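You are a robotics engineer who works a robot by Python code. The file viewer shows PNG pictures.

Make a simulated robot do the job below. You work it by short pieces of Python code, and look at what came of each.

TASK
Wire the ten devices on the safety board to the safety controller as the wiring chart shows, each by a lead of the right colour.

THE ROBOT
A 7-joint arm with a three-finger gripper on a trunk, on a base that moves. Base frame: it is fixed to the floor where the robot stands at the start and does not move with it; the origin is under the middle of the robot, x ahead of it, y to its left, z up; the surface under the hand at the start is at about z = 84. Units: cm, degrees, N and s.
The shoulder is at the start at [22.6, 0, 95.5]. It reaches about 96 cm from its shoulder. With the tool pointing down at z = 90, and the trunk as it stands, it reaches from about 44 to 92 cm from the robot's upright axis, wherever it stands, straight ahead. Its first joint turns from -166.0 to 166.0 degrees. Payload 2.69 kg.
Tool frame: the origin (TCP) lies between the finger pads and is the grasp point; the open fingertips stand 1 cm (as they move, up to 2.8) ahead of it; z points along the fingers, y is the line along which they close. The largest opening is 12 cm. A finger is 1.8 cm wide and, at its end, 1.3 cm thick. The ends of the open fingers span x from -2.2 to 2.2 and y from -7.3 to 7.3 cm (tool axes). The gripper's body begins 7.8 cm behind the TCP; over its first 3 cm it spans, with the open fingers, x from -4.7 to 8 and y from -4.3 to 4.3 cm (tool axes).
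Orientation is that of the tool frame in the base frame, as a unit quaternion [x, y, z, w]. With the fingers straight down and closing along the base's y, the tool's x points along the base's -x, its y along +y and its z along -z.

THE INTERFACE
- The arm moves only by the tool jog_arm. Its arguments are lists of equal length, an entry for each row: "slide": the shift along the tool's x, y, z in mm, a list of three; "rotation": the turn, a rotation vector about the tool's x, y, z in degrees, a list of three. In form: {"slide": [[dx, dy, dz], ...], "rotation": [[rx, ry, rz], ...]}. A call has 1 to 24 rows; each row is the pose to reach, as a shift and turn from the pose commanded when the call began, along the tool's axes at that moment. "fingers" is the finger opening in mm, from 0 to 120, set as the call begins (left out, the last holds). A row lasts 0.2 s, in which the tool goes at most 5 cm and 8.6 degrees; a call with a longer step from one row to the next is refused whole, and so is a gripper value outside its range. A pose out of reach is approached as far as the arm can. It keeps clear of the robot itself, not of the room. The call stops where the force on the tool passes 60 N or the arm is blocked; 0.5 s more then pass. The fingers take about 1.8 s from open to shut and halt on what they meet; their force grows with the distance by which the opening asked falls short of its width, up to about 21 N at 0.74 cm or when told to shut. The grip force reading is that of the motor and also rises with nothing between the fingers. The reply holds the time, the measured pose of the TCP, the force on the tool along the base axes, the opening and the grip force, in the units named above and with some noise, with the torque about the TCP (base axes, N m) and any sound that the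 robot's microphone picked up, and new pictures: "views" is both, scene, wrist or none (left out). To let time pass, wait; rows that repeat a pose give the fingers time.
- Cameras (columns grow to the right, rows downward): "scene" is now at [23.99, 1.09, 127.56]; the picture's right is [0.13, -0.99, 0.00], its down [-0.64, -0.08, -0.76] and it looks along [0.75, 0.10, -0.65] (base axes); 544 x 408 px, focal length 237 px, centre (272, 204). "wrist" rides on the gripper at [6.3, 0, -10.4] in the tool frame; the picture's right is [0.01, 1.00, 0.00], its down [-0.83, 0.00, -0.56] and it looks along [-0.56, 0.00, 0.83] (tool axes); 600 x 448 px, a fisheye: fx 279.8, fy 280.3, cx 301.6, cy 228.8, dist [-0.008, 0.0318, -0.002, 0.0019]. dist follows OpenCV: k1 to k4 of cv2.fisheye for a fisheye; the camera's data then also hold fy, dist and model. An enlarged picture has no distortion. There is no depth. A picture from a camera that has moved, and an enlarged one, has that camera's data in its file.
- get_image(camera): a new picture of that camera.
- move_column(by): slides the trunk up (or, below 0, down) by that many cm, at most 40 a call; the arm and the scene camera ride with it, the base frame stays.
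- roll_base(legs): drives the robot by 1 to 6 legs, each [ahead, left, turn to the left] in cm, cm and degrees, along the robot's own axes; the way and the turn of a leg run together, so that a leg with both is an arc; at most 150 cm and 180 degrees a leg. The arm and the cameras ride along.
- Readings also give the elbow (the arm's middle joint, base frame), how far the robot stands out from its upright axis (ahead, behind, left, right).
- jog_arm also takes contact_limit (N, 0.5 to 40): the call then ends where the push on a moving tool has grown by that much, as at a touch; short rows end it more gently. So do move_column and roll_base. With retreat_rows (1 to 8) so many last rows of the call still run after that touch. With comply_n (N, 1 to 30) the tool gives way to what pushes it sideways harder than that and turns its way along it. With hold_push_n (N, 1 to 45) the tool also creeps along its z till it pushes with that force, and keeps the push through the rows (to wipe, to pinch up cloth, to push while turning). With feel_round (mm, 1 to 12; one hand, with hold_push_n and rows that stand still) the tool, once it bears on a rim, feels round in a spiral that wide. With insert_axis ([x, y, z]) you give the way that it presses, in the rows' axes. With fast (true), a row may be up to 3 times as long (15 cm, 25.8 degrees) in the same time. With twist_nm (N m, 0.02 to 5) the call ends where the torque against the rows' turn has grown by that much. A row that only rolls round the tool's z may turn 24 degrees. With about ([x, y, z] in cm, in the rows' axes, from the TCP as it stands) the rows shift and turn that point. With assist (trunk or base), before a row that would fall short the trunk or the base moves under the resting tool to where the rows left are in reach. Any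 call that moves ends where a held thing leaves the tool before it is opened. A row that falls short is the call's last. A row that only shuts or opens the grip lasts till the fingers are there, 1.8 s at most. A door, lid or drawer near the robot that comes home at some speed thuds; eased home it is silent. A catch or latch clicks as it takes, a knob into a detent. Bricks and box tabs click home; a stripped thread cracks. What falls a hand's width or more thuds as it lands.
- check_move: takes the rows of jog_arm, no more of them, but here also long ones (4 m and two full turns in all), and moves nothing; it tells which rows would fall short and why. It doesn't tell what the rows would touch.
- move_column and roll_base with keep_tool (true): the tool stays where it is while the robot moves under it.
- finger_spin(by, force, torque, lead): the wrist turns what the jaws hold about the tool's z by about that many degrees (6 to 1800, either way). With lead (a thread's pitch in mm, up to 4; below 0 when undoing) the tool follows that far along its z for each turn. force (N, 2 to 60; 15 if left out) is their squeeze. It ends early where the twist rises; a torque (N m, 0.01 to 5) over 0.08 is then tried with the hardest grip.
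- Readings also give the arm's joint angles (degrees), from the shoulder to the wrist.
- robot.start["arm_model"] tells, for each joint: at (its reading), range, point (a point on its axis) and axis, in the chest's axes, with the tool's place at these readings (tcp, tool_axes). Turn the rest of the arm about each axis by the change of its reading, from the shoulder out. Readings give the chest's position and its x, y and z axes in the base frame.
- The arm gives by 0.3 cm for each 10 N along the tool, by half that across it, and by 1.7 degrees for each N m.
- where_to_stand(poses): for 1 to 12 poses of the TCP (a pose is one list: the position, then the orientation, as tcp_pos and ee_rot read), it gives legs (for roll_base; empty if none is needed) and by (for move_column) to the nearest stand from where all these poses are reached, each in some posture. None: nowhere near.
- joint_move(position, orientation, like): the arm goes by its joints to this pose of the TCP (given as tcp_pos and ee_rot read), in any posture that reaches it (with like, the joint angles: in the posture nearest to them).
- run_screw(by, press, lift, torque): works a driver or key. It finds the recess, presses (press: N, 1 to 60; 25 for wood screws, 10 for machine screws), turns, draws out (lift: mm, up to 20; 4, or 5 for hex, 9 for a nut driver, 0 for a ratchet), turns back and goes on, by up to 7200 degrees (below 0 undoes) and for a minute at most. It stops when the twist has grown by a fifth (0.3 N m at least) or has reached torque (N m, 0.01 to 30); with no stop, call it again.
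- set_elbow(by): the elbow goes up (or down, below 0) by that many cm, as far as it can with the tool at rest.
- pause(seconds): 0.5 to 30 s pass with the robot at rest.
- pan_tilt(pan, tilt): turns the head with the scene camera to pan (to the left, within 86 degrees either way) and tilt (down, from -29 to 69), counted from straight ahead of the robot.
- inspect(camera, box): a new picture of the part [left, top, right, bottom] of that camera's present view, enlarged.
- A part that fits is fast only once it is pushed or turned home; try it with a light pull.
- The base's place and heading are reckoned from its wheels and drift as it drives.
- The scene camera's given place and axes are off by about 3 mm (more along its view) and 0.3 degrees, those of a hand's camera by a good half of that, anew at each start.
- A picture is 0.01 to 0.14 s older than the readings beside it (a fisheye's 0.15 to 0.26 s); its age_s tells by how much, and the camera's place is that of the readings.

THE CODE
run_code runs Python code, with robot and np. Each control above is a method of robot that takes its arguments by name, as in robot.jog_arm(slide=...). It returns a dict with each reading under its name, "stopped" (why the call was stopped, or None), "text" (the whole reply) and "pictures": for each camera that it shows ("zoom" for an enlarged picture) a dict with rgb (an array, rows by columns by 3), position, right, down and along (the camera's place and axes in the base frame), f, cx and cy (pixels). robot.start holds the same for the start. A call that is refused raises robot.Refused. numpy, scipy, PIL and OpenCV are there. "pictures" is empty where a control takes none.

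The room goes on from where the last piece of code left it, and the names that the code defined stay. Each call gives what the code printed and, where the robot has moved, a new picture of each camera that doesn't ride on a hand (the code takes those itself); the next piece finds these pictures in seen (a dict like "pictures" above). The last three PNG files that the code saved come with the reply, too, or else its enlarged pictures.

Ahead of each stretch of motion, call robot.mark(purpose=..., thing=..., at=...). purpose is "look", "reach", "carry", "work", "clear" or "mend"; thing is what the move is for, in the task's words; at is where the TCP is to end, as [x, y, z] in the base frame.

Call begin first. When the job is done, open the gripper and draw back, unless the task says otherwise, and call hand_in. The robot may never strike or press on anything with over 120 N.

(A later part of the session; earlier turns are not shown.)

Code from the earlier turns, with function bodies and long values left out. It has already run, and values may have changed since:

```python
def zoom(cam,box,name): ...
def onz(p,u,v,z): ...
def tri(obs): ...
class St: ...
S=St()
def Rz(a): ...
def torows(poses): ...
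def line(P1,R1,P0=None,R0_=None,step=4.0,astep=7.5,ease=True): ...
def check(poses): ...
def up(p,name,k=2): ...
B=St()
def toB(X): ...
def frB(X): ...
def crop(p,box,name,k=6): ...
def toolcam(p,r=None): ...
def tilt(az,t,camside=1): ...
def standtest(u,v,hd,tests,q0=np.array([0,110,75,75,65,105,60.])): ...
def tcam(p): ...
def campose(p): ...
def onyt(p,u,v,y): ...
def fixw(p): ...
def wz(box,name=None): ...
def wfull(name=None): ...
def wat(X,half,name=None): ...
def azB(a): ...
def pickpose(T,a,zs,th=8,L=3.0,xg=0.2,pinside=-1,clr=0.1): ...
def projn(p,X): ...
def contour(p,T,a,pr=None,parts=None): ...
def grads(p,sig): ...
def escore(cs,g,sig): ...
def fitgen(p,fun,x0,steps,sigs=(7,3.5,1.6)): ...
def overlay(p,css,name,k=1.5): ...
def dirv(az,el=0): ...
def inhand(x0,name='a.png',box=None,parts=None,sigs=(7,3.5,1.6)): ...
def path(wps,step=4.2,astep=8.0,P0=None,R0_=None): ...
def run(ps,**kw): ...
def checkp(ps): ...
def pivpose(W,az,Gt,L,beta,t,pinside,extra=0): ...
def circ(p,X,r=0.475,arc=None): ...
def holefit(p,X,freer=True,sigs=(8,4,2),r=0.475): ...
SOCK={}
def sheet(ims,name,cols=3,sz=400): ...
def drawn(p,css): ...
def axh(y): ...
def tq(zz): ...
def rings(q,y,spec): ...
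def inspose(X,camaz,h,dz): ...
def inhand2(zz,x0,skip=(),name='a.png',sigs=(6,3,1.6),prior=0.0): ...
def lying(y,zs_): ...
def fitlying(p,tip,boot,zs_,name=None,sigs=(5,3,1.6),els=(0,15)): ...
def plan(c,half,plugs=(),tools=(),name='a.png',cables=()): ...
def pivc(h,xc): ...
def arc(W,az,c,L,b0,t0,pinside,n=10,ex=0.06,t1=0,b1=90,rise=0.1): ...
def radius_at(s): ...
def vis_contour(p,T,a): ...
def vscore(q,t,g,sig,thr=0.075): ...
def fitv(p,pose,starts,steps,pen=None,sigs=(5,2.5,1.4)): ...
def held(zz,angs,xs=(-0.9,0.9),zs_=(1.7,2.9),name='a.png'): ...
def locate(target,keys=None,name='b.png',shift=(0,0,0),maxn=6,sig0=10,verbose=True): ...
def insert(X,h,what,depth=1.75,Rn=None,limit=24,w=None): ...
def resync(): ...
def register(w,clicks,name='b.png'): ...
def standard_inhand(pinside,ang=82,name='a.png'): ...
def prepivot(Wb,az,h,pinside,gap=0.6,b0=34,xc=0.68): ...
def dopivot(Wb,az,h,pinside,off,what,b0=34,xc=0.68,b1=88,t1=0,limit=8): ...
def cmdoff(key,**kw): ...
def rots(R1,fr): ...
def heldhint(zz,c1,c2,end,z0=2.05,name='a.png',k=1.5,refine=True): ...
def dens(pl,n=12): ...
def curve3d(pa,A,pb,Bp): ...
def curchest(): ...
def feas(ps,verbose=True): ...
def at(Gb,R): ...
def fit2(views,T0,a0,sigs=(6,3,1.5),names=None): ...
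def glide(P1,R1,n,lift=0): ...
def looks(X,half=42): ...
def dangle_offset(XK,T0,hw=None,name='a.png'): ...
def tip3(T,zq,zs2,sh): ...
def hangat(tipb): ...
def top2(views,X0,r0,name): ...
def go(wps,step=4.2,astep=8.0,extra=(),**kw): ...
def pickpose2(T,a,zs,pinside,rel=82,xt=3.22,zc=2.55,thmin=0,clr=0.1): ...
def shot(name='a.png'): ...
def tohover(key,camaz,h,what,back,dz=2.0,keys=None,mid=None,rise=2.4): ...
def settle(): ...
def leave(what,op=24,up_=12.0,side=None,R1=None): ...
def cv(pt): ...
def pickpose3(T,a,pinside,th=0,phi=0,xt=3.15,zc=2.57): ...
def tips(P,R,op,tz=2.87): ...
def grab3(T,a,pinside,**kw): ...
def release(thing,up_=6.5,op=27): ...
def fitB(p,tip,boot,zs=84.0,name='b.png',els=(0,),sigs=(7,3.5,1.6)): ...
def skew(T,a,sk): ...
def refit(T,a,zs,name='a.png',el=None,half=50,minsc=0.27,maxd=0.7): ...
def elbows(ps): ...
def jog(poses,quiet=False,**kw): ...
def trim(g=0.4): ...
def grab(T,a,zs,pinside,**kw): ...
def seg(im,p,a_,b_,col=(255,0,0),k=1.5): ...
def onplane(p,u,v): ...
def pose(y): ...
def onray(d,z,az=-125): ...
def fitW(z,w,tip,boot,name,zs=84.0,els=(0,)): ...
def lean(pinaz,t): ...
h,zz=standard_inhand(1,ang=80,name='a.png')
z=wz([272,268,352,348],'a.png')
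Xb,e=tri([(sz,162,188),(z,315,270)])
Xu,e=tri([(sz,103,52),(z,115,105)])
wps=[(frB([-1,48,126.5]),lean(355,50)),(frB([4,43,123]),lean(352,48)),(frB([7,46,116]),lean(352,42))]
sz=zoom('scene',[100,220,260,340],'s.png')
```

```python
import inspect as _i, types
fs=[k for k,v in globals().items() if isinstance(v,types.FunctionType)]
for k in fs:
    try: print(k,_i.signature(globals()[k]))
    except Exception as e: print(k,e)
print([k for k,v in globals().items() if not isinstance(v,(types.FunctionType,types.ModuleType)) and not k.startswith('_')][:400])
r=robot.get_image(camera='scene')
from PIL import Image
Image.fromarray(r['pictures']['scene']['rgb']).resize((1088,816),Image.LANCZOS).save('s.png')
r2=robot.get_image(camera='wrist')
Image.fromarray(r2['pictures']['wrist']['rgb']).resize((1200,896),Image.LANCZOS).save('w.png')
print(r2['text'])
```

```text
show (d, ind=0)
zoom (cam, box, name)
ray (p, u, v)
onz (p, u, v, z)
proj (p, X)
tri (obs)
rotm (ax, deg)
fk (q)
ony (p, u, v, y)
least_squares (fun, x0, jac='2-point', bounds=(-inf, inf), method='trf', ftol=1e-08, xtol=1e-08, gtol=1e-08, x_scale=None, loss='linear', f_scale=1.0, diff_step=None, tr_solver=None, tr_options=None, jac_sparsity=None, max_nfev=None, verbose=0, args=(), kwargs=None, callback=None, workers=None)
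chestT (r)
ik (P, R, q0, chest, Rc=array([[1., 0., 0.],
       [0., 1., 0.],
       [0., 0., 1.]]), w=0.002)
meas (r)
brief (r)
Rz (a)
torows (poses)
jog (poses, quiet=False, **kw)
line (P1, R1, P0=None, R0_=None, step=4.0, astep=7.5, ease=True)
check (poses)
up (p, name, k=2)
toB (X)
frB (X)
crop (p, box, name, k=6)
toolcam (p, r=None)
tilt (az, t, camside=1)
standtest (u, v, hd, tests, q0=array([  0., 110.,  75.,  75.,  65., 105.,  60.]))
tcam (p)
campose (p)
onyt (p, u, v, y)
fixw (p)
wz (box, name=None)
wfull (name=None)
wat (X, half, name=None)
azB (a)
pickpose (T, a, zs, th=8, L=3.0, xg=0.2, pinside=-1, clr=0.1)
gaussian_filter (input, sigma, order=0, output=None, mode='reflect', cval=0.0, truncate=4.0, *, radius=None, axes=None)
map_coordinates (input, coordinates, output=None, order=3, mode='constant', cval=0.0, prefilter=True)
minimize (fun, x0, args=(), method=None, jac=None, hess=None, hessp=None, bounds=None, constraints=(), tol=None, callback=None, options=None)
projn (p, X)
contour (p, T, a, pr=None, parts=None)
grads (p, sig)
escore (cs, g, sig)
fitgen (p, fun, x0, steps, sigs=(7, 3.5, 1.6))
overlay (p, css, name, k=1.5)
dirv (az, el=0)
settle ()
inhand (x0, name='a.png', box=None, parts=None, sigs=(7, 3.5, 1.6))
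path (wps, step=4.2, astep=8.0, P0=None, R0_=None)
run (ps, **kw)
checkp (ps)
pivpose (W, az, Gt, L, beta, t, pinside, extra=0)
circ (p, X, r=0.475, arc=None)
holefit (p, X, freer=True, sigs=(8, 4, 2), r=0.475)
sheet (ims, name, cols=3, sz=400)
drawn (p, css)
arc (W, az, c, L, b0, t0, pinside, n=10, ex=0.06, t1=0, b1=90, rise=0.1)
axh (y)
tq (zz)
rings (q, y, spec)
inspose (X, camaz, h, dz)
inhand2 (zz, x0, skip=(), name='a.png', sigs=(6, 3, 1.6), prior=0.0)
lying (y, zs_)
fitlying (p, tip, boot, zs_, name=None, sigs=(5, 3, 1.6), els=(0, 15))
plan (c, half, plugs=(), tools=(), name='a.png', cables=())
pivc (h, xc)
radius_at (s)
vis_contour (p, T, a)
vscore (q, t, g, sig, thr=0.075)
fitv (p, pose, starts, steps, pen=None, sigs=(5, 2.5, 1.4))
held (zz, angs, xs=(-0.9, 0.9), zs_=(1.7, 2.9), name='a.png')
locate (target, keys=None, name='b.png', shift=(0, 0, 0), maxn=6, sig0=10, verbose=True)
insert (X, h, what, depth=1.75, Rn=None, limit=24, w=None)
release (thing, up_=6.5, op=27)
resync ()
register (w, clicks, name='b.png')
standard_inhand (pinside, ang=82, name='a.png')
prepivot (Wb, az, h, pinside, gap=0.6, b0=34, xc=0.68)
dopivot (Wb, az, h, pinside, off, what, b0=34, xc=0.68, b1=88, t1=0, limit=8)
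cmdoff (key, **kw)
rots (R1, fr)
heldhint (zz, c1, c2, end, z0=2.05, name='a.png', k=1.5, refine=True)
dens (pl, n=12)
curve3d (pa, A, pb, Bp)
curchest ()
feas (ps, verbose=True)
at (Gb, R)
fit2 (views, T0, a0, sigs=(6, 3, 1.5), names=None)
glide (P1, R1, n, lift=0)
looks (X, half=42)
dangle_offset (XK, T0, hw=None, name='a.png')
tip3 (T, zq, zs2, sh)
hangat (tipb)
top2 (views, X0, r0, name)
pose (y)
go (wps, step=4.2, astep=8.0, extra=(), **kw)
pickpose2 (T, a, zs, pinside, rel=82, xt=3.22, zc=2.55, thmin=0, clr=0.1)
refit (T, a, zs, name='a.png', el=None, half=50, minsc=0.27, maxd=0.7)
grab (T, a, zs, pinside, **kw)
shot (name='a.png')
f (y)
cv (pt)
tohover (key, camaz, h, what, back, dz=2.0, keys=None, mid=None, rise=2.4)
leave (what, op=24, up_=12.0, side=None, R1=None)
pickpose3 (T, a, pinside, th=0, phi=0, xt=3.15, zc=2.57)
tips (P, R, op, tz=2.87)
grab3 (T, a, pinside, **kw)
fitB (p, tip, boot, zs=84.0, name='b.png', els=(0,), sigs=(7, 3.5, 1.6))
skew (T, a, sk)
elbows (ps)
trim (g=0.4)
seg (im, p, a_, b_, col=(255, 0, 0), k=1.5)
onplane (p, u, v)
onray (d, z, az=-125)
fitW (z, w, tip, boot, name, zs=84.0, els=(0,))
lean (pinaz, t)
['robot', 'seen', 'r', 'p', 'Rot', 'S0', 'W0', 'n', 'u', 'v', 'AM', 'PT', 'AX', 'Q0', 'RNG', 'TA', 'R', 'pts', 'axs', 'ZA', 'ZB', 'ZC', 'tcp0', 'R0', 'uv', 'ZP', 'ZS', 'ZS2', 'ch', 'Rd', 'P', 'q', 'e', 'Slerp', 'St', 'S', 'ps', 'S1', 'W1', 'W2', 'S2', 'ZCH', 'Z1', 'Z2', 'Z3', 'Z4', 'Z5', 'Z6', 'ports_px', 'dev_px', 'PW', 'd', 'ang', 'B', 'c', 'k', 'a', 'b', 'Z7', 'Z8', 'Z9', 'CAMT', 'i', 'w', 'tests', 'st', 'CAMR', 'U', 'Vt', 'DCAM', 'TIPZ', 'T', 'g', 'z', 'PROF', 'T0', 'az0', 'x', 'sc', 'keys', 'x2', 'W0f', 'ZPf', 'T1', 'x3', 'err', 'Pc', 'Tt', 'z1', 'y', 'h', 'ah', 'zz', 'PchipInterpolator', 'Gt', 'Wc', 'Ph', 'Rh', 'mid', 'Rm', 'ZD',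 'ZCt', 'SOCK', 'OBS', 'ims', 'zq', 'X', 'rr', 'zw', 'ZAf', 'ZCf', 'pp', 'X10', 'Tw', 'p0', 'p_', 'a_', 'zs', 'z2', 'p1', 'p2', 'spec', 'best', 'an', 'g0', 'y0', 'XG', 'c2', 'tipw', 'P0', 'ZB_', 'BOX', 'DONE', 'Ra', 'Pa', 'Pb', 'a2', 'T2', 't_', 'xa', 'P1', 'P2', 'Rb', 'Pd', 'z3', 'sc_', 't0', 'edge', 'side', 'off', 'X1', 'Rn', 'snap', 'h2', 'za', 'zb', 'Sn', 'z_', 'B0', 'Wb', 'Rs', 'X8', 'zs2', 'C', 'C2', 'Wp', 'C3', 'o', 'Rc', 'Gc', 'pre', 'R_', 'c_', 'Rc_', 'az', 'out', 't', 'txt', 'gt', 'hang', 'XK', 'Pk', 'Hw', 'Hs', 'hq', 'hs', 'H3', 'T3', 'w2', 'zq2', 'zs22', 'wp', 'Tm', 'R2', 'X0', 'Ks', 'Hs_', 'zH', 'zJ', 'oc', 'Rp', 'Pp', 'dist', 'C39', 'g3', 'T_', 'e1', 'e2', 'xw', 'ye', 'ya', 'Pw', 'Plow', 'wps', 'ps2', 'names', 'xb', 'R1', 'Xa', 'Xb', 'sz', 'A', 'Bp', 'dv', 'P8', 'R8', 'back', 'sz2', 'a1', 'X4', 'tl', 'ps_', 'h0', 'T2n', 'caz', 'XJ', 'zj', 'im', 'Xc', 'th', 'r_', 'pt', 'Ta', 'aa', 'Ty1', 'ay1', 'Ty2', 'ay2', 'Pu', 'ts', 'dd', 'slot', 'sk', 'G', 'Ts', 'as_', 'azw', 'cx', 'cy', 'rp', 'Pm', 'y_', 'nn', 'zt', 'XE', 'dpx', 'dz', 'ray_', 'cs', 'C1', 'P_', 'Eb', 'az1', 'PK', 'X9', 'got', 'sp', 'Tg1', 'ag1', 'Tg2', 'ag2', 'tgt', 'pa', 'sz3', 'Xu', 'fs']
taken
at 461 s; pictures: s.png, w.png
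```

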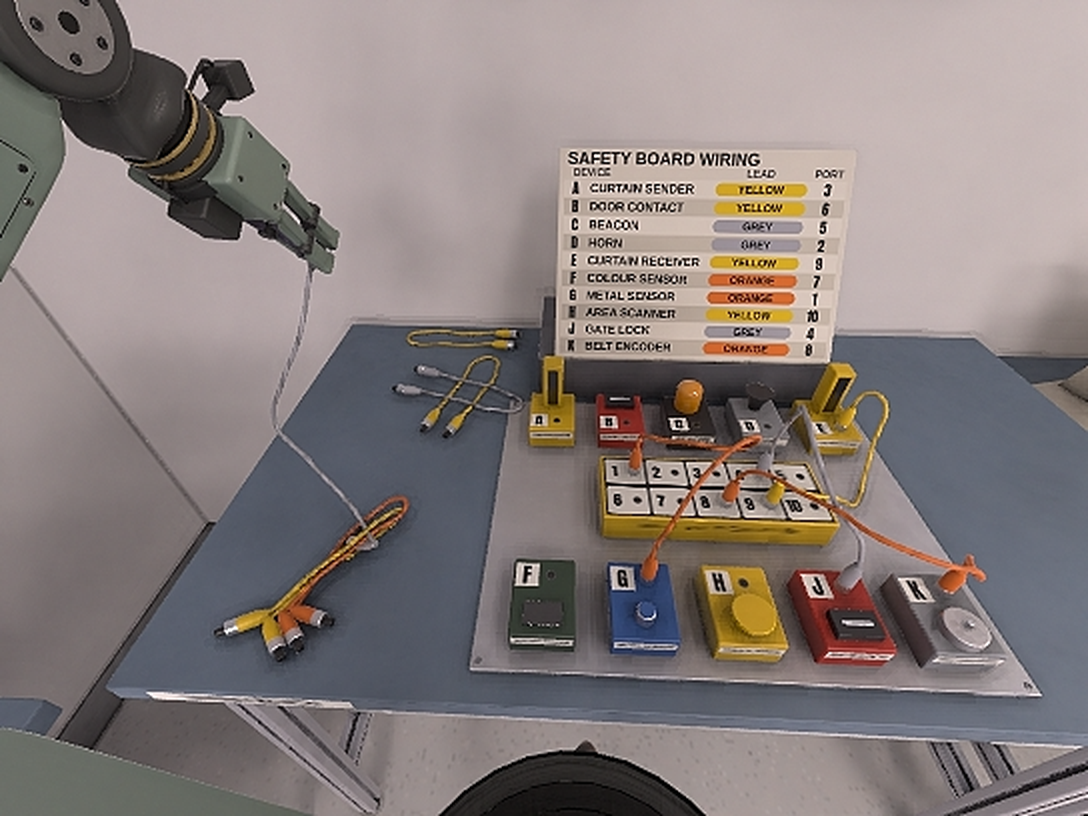

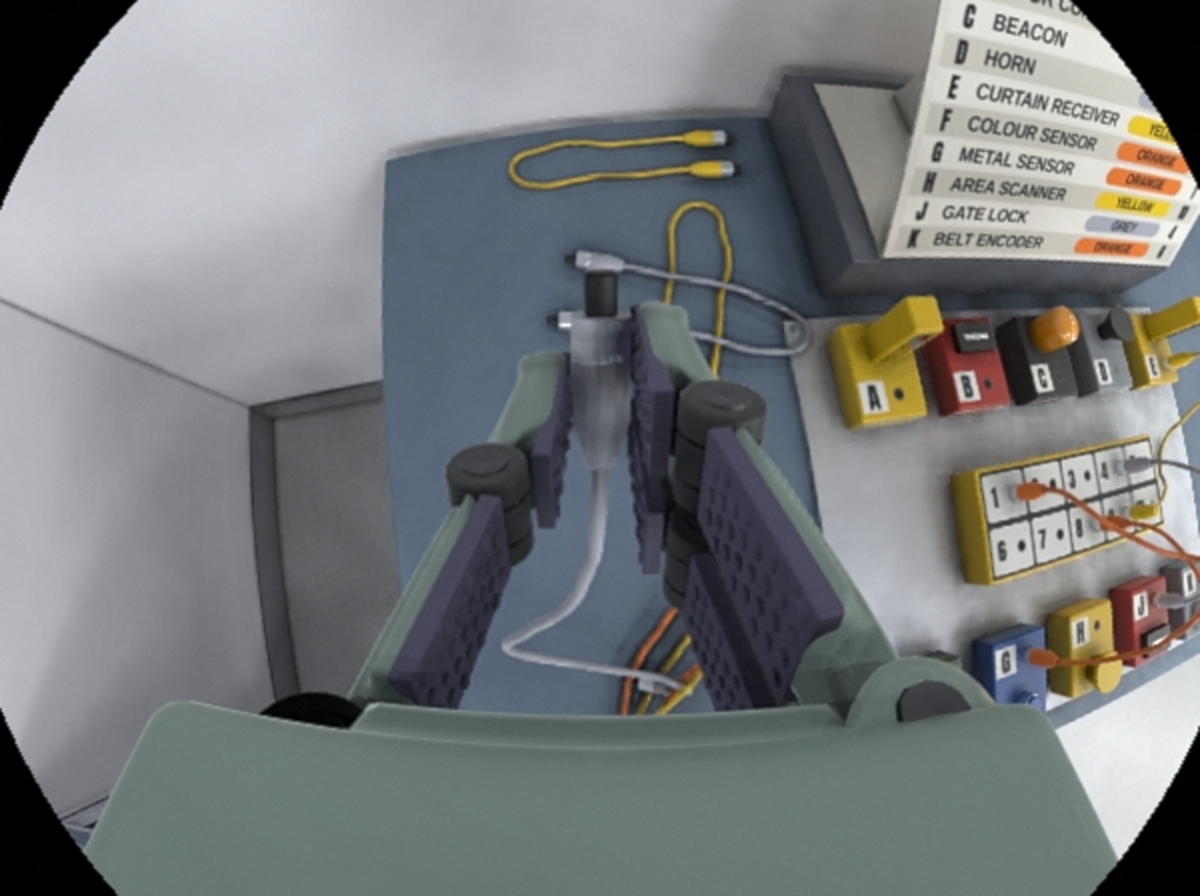

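```python
za=zoom('scene',[150,235,218,286],'a.png')
zb=wz([290,290,390,365],'b.png')
zc_=zoom('scene',[100,235,236,337],'c.png')
import dis
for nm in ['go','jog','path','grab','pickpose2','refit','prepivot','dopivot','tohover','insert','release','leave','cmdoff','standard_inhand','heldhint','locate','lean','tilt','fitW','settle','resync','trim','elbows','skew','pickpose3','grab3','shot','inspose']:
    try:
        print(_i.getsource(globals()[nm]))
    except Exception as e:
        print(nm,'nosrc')
```

```text
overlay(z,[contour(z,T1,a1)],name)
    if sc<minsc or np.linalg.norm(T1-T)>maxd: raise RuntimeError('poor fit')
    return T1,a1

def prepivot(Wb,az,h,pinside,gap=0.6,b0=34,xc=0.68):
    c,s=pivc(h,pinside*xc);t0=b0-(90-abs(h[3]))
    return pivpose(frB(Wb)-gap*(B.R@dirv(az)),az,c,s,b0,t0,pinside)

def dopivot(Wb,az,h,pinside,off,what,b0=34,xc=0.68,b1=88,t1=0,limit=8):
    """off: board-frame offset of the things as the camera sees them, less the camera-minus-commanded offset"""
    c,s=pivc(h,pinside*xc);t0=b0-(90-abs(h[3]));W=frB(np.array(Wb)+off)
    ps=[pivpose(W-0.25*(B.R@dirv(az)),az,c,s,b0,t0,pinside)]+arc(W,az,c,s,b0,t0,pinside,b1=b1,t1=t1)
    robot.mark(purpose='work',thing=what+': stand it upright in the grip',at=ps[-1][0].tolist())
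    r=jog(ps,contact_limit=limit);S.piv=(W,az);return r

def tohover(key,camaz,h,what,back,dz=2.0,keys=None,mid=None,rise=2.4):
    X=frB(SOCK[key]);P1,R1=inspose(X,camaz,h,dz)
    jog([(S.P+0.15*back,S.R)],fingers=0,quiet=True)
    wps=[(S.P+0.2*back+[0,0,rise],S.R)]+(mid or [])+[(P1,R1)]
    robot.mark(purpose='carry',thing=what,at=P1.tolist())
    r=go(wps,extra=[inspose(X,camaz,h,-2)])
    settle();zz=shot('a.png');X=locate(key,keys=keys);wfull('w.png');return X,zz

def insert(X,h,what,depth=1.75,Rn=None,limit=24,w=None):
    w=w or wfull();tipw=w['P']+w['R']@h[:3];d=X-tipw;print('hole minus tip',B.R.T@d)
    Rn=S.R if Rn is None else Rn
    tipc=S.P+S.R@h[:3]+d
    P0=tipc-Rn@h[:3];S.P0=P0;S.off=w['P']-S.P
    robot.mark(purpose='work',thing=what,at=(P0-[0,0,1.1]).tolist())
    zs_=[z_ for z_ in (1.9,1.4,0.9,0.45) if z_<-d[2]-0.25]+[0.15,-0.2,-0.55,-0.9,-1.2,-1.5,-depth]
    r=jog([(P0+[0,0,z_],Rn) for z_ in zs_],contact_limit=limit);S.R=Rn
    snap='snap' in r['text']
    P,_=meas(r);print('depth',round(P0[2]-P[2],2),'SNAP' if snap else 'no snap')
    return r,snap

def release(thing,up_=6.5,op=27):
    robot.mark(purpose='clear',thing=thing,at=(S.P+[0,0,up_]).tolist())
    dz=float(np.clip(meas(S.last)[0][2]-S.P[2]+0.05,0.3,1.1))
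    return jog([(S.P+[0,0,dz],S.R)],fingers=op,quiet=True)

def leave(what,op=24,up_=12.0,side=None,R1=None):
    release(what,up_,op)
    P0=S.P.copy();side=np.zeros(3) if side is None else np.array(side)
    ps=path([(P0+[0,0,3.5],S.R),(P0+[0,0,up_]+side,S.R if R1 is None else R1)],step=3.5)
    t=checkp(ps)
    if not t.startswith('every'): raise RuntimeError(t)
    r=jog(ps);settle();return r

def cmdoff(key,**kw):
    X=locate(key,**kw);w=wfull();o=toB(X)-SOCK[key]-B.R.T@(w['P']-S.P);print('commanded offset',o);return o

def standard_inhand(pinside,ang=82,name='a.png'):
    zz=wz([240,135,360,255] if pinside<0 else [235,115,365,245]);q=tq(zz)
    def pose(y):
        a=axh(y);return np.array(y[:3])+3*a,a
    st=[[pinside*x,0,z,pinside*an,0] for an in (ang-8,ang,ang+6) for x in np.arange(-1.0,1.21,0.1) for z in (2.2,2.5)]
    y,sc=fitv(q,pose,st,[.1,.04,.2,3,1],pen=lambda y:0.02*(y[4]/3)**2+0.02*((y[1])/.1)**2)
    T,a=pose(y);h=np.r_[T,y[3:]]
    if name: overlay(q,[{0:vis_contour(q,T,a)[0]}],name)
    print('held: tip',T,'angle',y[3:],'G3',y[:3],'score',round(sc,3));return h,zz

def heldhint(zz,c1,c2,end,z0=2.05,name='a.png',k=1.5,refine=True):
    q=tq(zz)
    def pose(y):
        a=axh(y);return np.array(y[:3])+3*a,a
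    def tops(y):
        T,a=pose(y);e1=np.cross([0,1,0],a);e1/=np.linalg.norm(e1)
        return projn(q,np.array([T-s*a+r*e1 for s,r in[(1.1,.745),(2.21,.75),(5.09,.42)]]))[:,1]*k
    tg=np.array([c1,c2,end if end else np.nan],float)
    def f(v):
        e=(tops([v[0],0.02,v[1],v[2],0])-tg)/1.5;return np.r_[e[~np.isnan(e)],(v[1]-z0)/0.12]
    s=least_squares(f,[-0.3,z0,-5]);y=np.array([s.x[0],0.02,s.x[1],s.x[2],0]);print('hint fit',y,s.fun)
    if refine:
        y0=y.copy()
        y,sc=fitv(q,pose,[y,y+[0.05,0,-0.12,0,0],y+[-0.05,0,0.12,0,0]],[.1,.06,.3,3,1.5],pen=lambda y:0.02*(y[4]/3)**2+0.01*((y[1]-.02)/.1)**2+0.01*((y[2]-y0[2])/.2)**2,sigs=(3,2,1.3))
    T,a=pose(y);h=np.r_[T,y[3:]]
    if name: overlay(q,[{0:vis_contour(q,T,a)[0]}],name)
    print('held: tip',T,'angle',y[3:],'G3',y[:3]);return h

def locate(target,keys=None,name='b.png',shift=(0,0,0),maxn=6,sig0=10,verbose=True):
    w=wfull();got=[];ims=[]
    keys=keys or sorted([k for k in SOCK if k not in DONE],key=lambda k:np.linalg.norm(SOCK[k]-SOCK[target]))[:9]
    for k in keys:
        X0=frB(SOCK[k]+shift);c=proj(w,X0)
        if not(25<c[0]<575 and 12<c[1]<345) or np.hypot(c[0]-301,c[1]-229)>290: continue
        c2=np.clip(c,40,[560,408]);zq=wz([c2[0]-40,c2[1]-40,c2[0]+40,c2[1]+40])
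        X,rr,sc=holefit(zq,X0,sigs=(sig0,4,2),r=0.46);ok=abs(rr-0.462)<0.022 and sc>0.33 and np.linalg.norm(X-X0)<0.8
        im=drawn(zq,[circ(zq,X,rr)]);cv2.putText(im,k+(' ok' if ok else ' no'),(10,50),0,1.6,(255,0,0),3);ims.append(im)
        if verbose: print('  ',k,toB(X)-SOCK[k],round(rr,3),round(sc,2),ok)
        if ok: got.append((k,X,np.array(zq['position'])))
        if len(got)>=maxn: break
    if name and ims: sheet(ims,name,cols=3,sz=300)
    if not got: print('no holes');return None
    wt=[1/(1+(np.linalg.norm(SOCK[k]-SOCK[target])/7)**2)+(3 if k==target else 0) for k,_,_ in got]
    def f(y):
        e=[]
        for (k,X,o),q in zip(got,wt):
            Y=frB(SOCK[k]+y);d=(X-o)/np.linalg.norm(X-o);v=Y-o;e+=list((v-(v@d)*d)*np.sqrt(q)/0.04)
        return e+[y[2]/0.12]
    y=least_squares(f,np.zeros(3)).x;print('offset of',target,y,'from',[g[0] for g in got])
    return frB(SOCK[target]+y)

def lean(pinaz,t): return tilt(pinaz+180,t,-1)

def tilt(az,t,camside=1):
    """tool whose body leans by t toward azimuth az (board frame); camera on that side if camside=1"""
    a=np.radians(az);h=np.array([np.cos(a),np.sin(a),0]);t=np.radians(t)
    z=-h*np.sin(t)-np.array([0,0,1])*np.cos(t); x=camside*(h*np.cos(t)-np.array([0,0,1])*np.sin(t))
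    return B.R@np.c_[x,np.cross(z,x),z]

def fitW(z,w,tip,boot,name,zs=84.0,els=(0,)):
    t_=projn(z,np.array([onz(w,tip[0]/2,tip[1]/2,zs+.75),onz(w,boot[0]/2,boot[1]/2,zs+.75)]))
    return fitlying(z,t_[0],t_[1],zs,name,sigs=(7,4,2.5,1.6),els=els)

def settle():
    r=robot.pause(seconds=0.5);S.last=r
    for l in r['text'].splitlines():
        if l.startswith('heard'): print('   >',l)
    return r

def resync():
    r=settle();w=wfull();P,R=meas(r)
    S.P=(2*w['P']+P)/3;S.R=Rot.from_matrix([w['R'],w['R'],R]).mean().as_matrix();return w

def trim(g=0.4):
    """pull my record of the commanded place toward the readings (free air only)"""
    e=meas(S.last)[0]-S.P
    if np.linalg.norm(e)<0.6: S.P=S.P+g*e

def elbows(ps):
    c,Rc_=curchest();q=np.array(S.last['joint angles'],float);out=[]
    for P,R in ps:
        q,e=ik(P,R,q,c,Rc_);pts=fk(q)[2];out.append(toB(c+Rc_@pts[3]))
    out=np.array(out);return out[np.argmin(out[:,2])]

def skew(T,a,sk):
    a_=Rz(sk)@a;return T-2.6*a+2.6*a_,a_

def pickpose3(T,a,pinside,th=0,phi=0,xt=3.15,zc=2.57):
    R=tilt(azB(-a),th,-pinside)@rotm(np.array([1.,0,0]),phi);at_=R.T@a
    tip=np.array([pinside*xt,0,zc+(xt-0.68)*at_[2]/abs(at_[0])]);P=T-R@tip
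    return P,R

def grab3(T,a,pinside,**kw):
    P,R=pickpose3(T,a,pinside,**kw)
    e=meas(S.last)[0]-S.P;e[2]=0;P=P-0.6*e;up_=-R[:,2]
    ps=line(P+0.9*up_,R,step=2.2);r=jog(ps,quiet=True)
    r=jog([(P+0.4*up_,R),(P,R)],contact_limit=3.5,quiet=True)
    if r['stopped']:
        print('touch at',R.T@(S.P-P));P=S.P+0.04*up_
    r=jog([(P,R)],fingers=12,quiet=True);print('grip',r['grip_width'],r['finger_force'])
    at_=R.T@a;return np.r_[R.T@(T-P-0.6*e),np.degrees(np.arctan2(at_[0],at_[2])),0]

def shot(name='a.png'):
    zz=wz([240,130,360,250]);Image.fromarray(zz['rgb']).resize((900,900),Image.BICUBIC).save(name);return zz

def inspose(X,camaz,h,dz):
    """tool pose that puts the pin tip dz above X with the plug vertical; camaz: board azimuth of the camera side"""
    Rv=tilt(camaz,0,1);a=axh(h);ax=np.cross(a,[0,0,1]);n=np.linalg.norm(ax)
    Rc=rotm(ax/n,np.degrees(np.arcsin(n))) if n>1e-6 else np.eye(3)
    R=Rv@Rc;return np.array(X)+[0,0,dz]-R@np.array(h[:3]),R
at 461 s; pictures: a.png, b.png, c.png
```

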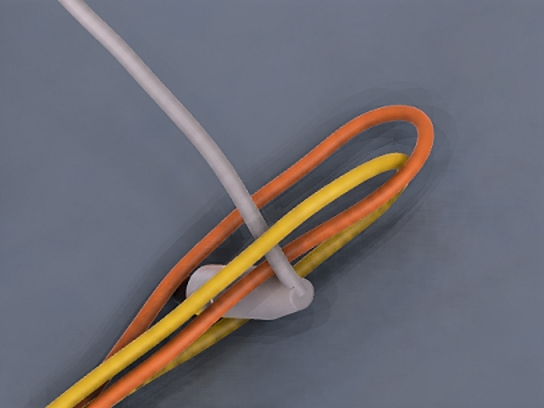

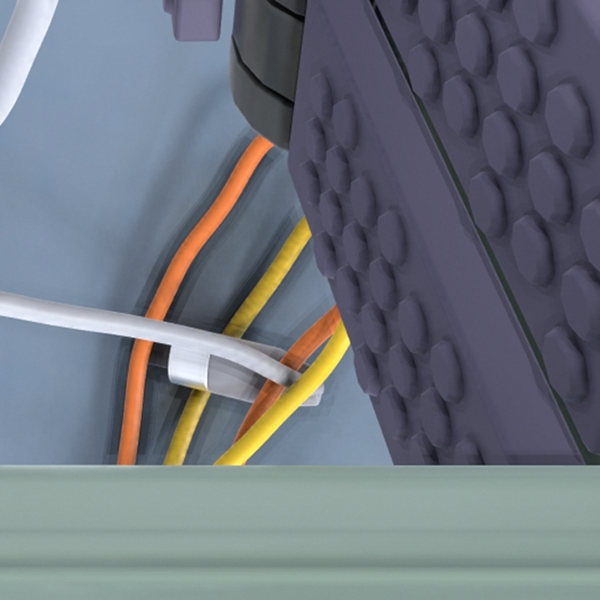

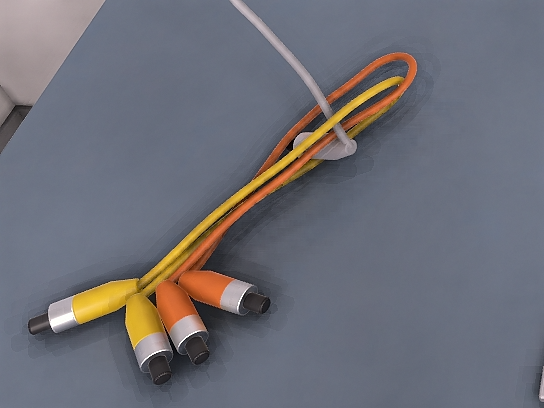

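```python
print(h,toB(S.P),S.last['joint angles'],B.R,B.o)
```

```text
[ 3.07 -0.03  2.83 80.73 -0.61] [  7.  46. 116.] [-93.2, 100.4, 50.0, 97.0, 78.5, 85.7, -8.8] [[ 0.98  0.18  0.  ]
 [-0.18  0.98  0.  ]
 [ 0.    0.    1.  ]] [75.88  9.36  0.  ]
at 461 s; pictures: none, as the robot has not moved
```

```python
sz=zoom('scene',[295,185,455,305],'a.png')
zb=wz([470,200,600,350],'b.png')
print(sz['rgb'].shape,zb['rgb'].shape)
for Wb_,az_ in (([-2.4,14.6,87.87],-90),([11.7,24.5,87.15],-96),([-16,24.6,87.15],-90)):
    P,R=prepivot(Wb_,az_,h,1)
    print(Wb_,'TCP',toB(P),'cam',toB(P+R@[6.3,0,-10.4]),'body',toB(P+R@[8,4.3,-7.8]),toB(P+R@[8,-4.3,-7.8]))
    print(checkp(path([(P+[0,0,3],R),(P,R)]))[:300])
```

```text
(408, 544, 3) (600, 600, 3)
[-2.4, 14.6, 87.87] TCP [-2.4  17.03 91.39] cam [-2.4   6.96 98.2 ] body [-6.7   6.5  95.13] [ 1.9   6.5  95.13]
every row is in reach
[11.7, 24.5, 87.15] TCP [11.95 26.92 90.67] cam [10.9  16.9  97.48] body [ 6.58 16.89 94.41] [15.13 15.99 94.41]
every row is in reach
[-16, 24.6, 87.15] TCP [-16.    27.03  90.67] cam [-16.    16.96  97.48] body [-20.3   16.5   94.41] [-11.7   16.5   94.41]
would fall short: row 14, 15 (row 14: joint 4 at its end (1 is at the shoulder); short by 0.9 cm and 2.0 degrees; the last pose is in reach with the trunk moved by -5.0 cm; with assist the robot looks for a place from which the rows are in reach)
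at 461 s; pictures: scene, a.png, b.png
```

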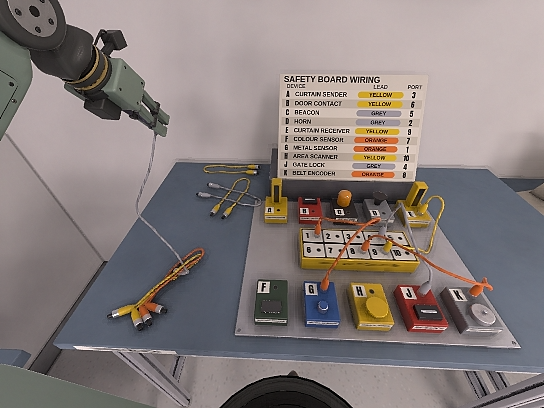

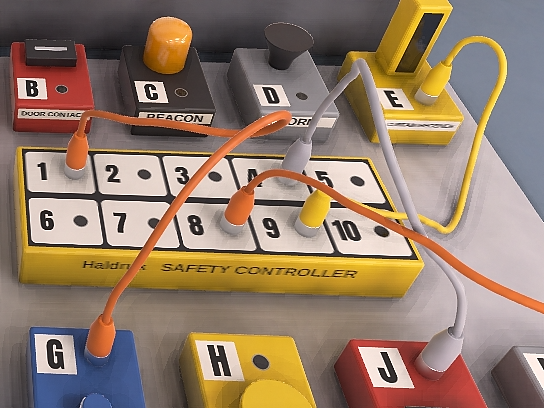

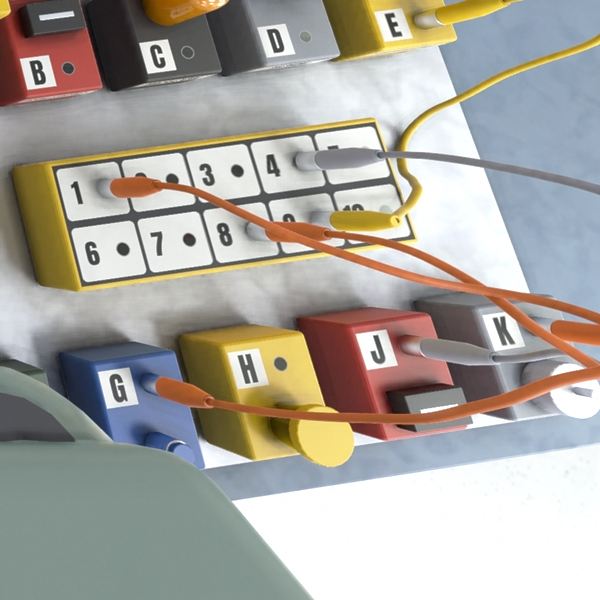

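```python
print('1 side')
c1=curve3d(zb,[(160,184),(210,200),(260,222),(330,250),(420,277),(490,297),(550,335),(595,362)],sz,[(84,132),(88,115),(110,115),(150,123),(200,129),(245,133),(275,128),(290,117)])
print('G side')
c2_=curve3d(zb,[(215,403),(300,414),(400,418),(480,404),(540,383),(595,370)],sz,[(105,315),(113,295),(135,265),(160,222),(195,180),(230,147),(265,125),(288,116)])
print('4 side')
c3=curve3d(zb,[(385,155),(450,160),(520,172),(595,188)],sz,[(303,138),(315,115),(335,92),(350,72),(358,62)])
```

```text
1 side
(160, 184) [ 84. 132.] [ 2.8  10.29 92.73] 0.16
(210, 200) [ 88. 115.] [ 1.53 10.51 95.71] 0.04
(260, 222) [106. 115.] [-0.01  9.68 97.27] 0.03
(330, 250) [147. 122.] [-1.89  7.61 98.51] 0.01
(420, 277) [200. 129.] [-3.67  4.96 99.83] 0.03
(490, 297) [241. 133.] [ -4.86   3.07 100.8 ] 0.02
(550, 335) [252. 132.] [ -6.41   3.28 102.4 ] 0.04
(595, 362) [258. 131.] [ -7.38   3.54 103.48] 0.04
G side
(215, 403) [106. 313.] [-11.79  10.61  92.49] 0.04
(300, 414) [133. 268.] [-11.28   9.59  96.31] 0.08
(400, 418) [163. 218.] [-10.48   8.42  99.73] 0.02
(480, 404) [195. 180.] [ -9.37   6.88 101.66] 0.07
(540, 383) [227. 150.] [ -8.25   5.24 102.79] 0.09
(595, 370) [253. 132.] [ -7.65   3.88 103.61] 0.0
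4 side
(385, 155) [304. 136.] [ 2.58 -5.17 93.25] 0.02
(450, 160) [317. 113.] [ 1.9  -4.92 96.15] 0.01
(520, 172) [332.  96.] [ 0.9  -4.76 98.65] 0.0
(595, 188) [344.  80.] [ -0.17  -4.4  100.97] 0.05
at 461 s; pictures: none, as the robot has not moved
```

```python
Wb=[11.5,24.5,87.15];az=-100
P,R=prepivot(Wb,az,h,1)
Ph=P+[0,0,2.0]-1.0*(B.R@dirv(az))
Rm=rots(R,[0.6])[0]
wps=[(frB([8.5,36,102]),Rm),(Ph,R)]
print(elbows(path(wps)))
robot.mark(purpose='carry',thing='grey lead: first plug, to device A\'s side wall to stand it upright',at=Ph.tolist())
r=go(wps,extra=[(P,R)],fingers=12)
settle()
h,zz=standard_inhand(1,81,'a.png')
off=cmdoff('A',keys=['A','B','6','2','C'])
w=wfull('w.png')
```

```text
[-35.77  54.26 110.92]
t 464.2 stop None P [92.75 34.68 92.62] err [-0.04  0.07 -0.05] rerr [0.17 0.09 0.04] F [0.5, 0.4, -0.7] T [0.0, 0.0, 0.03] w 1.5 7.3 q [-55.4, 107.1, 87.2, 99.8, 92.1, 105.5, 52.7]
   > joints allow a turn about the tool's z of: [110.0, -220.0]
   > stops so far: 1
held: tip [ 3.13 -0.03  2.73] angle [81.2  -0.67] G3 [0.16 0.01 2.27] score 0.766
   A [0.15 0.11 0.  ] 0.466 0.43 True
offset of A [ 0.15  0.11 -0.  ] from ['A']
commanded offset [ 0.05  0.13 -0.2 ]
at 465 s; pictures: scene, a.png, b.png, w.png
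```

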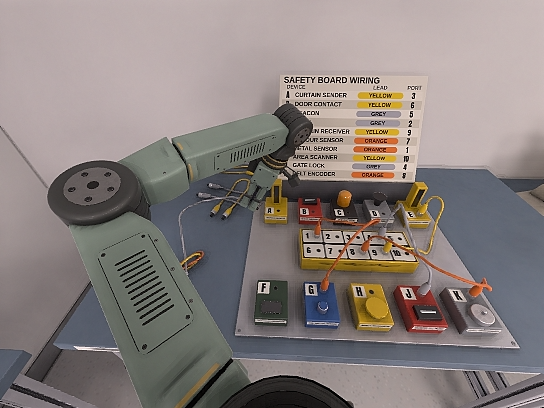

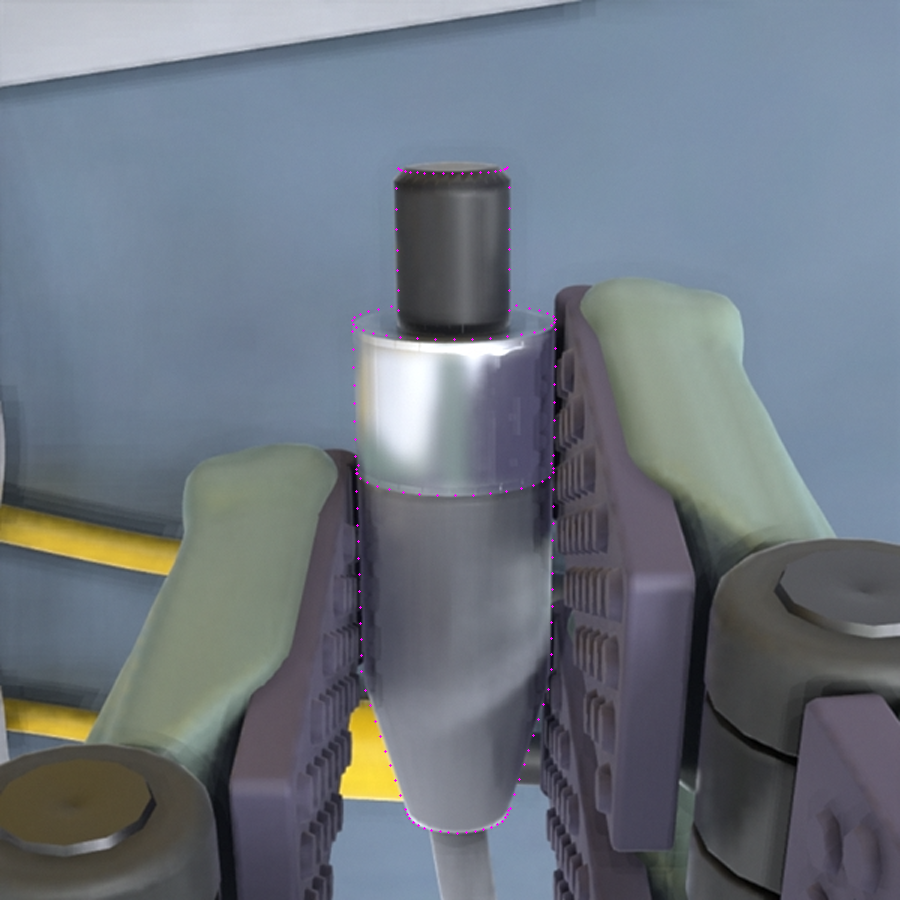

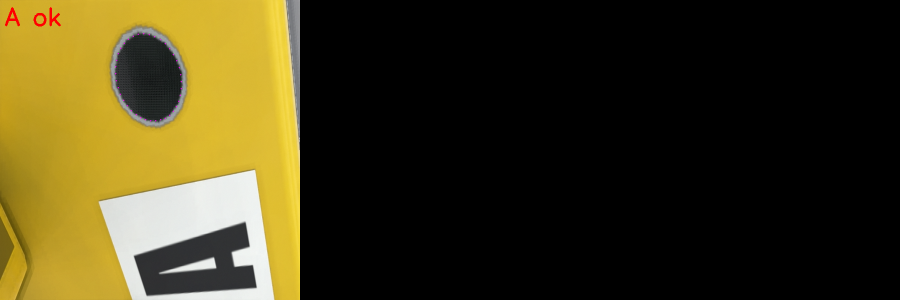

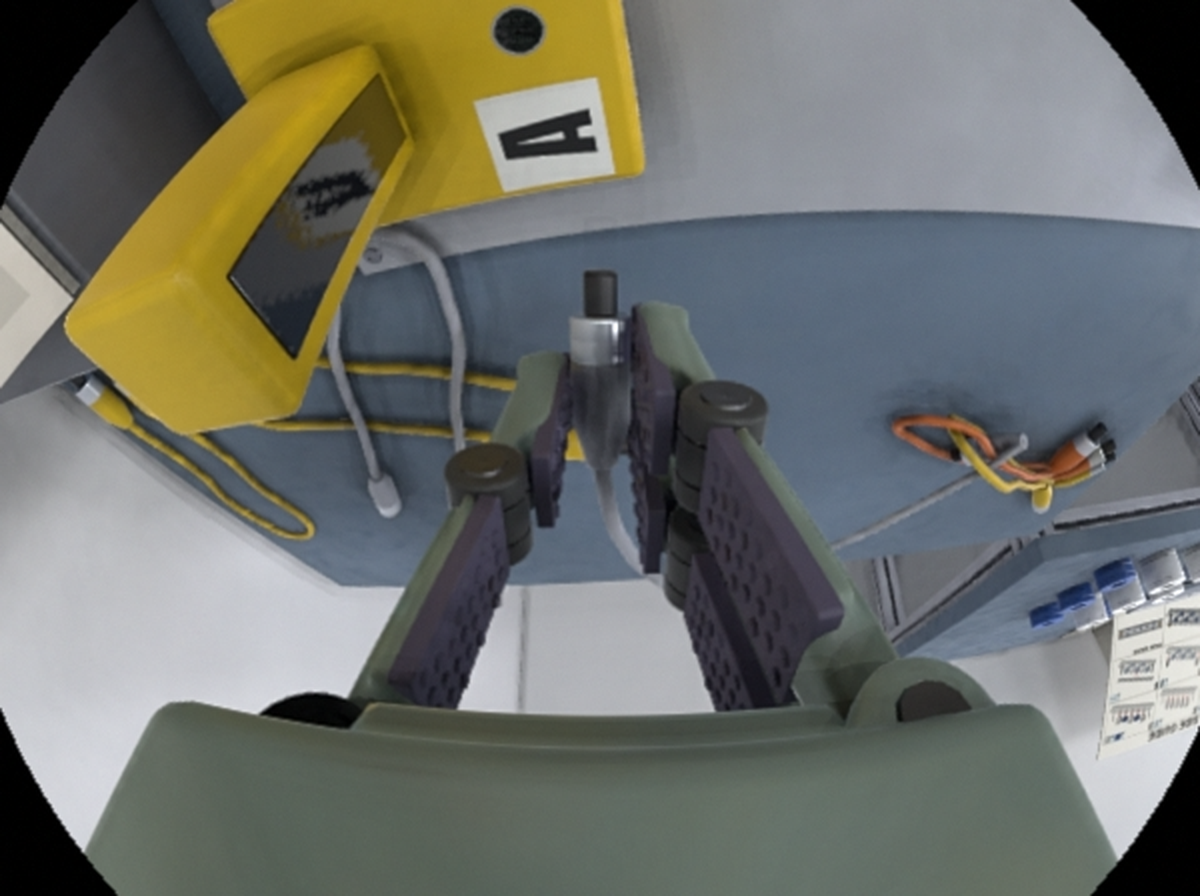

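```python
for q in [(643,175),(520,197),(390,227),(620,0)]: print('edge',toB(onz(w,q[0]/2,q[1]/2,87.85)))
for q in [(70,325),(180,430),(300,415),(180,280)]: print('post',toB(onz(w,q[0]/2,q[1]/2,96.3)))
c,s=pivc(h,0.68);t0=34-(90-abs(h[3]));W=frB(np.array(Wb)+off)
for P,R in arc(W,az,c,s,34,t0,1,b1=85)[::3]:
    print(toB(P),[toB(P+R@x).round(1).tolist() for x in ([8,-4.3,-7.8],[3,-4.3,-7.8],[0,-3.2,-1.5])])
```

```text
edge [10.64 24.5  87.85]
edge [13.58 24.58 87.85]
edge [17.09 24.6  87.85]
edge [10.53 20.35 87.85]
post [16.21 19.46 96.3 ]
post [16.31 21.41 96.3 ]
post [14.34 21.53 96.3 ]
post [14.32 19.5  96.3 ]
[11.87 26.44 90.42] [[14.3, 15.3, 94.1], [15.1, 19.7, 96.2], [14.9, 25.3, 91.8]]
[11.83 26.21 91.07] [[14.3, 15.4, 95.7], [15.1, 20.1, 97.4], [14.9, 25.2, 92.5]]
[11.8  26.02 91.57] [[14.4, 16.1, 97.7], [15.3, 20.9, 98.7], [14.9, 25.2, 93.0]]
[11.77 25.85 91.83] [[14.6, 17.2, 99.6], [15.5, 22.1, 99.6], [14.9, 25.3, 93.3]]
at 465 s; pictures: none, as the robot has not moved
```

```python
for q in [(375,45),(412,145)]: print('foot',toB(onz(w,q[0]/2,q[1]/2,88)))
for z_ in (96.3,95.5,95,94.5,94):
    print(z_,[toB(onz(w,q[0]/2,q[1]/2,z_)).round(2).tolist() for q in [(70,325),(180,430),(300,415),(180,280)]])
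print(toB(w['position']))
```

```text
foot [15.42 20.   88.  ]
foot [15.54 22.5  88.  ]
96.3 [[16.21, 19.46, 96.3], [16.31, 21.41, 96.3], [14.34, 21.53, 96.3], [14.32, 19.5, 96.3]]
95.5 [[17.67, 19.88, 95.5], [17.8, 22.33, 95.5], [15.32, 22.47, 95.5], [15.31, 19.93, 95.5]]
95 [[18.58, 20.14, 95.0], [18.73, 22.9, 95.0], [15.94, 23.06, 95.0], [15.92, 20.2, 95.0]]
94.5 [[19.5, 20.41, 94.5], [19.66, 23.47, 94.5], [16.56, 23.65, 94.5], [16.54, 20.47, 94.5]]
94 [[20.41, 20.67, 94.0], [20.59, 24.04, 94.0], [17.18, 24.24, 94.0], [17.15, 20.74, 94.0]]
[10.41 17.79 99.47]
at 465 s; pictures: none, as the robot has not moved
```

```python
r=dopivot(Wb,az,h,1,off,'grey lead, first plug',b1=85)
settle();zz=shot('a.png');w=wfull('w.png')
```

```text
t 468.6 stop None P [92.01 32.69 91.84] err [-0.09  0.02  0.01] rerr [-0.15 -0.38  0.24] F [0.2, 1.2, -0.7] T [0.09, 0.03, 0.03] w 1.47 6.7 q [-61.4, 101.0, 80.7, 95.7, 78.1, 97.7, 58.6]
   > joints allow a turn about the tool's z of: [110.0, -240.0]
   > stops so far: 1
at 469 s; pictures: scene, a.png, w.png
```

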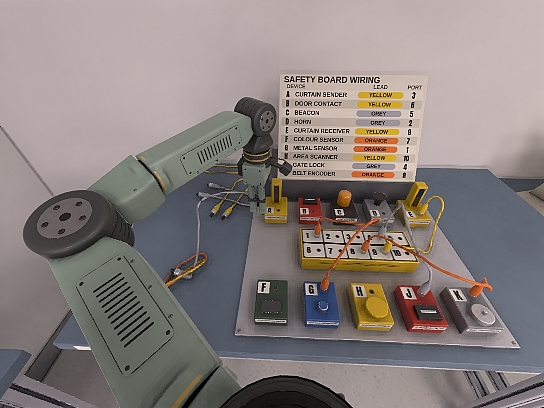

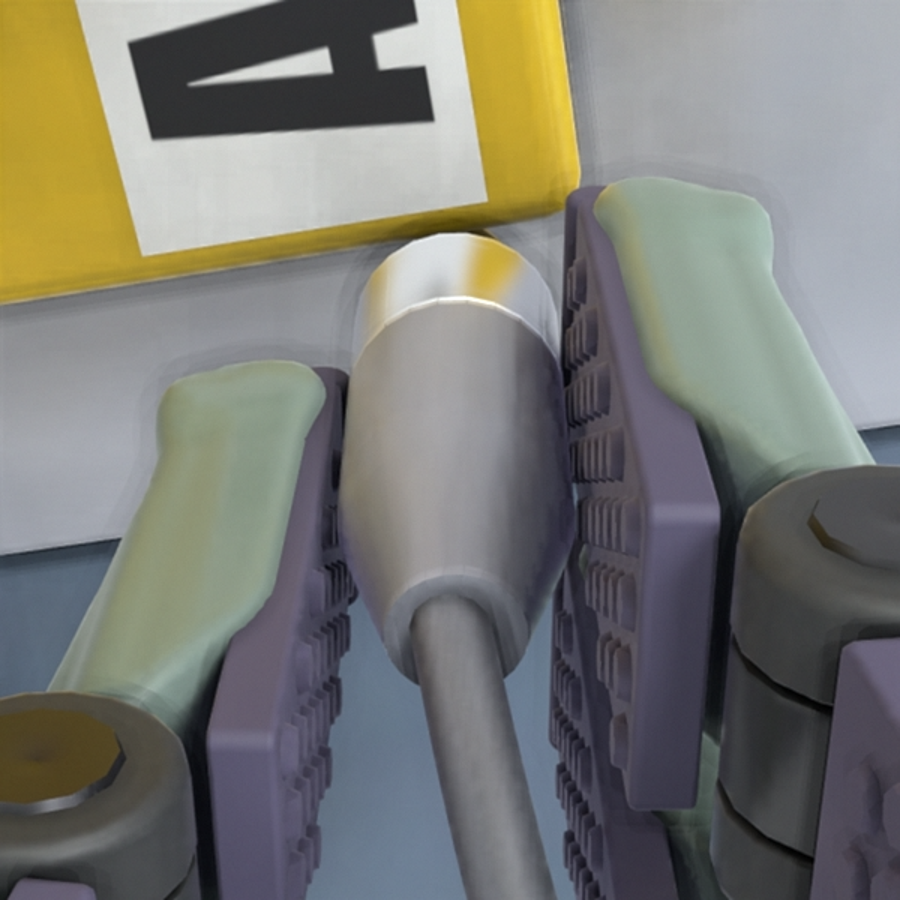

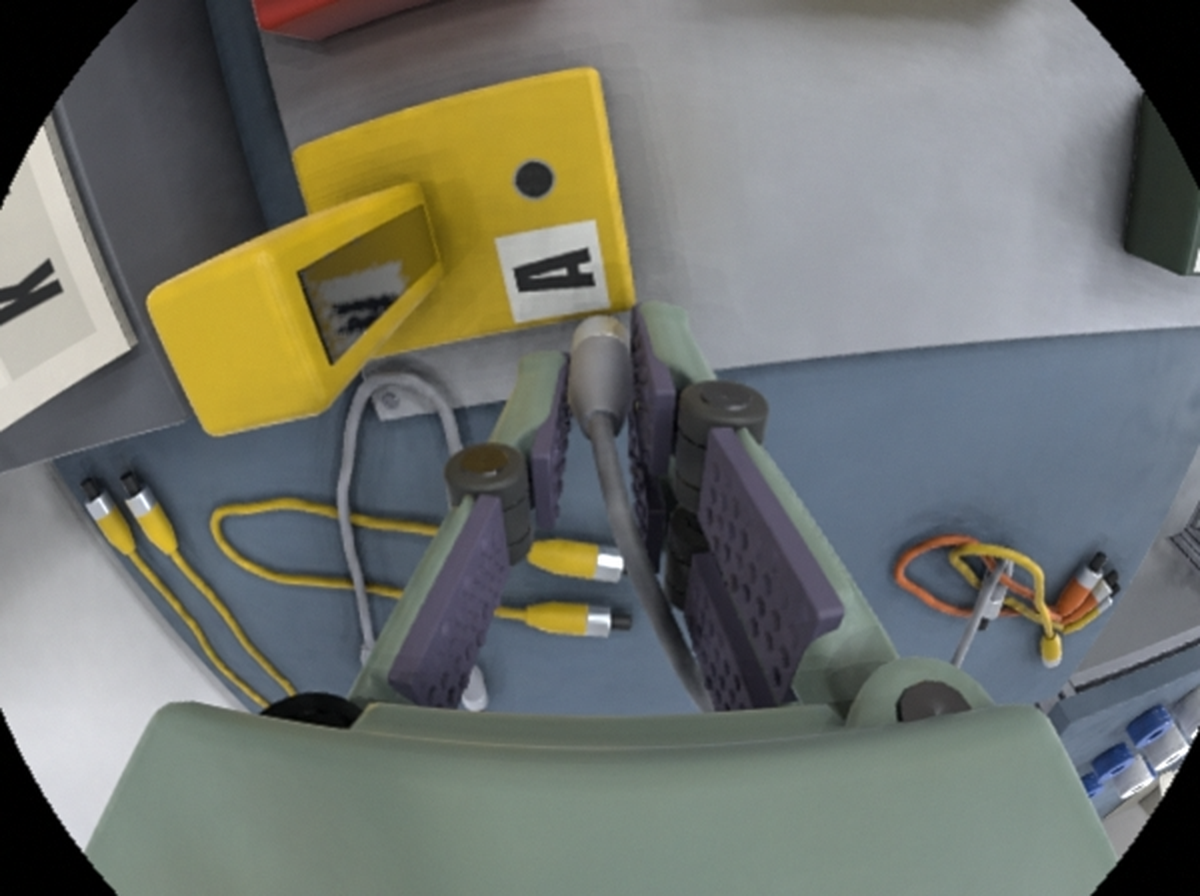

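```python
h=heldhint(zz,234,297,573,z0=2.2,name='c.png')
P1,R1=inspose(frB(SOCK['C']),-35,h,2.0)
Rm=rots(R1,[0.25,0.7])
mid=[(frB([10.2,19,95.3]),Rm[0]),(frB([10.5,7,95.6]),Rm[1])]
print(elbows(path(mid+[(P1,R1)])))
X,zz=tohover('C',-35,h,'grey lead: first plug to device C',-(B.R@dirv(az)),dz=2.0,keys=['C','D','B','3','2'],mid=mid,rise=2.4)
```

```text
hint fit [0.58 0.02 2.15 5.33 0.  ] [-1.37  1.86 -0.51 -0.45]
held: tip [0.95 0.02 4.79] angle [4.53 0.05] G3 [0.71 0.01 1.8 ]
[-16.93  46.03 110.5 ]
t 472.7 stop None P [87.76  8.06 95.02] err [-0.01  0.07  0.17] rerr [-0.06 -0.25 -0.09] F [0.1, 0.5, -0.2] T [-0.03, -0.01, 0.03] w 1.47 21.5 q [-27.9, 111.9, 90.6, 81.8, 66.6, 96.4, -24.4]
   > joints allow a turn about the tool's z of: [200.0, -150.0]
   > stops so far: 1
   C [-0.07  0.23  0.  ] 0.463 0.46 True
   D [-0.1   0.21  0.  ] 0.466 0.4 True
   B [-0.06  0.26  0.  ] 0.462 0.46 True
   3 [-0.94  0.93  0.  ] 0.39 0.15 False
   2 [0.04 0.33 0.  ] 0.329 0.23 False
offset of C [-0.07  0.23  0.02] from ['C', 'D', 'B']
at 473 s; pictures: scene, a.png, b.png, w.png
```

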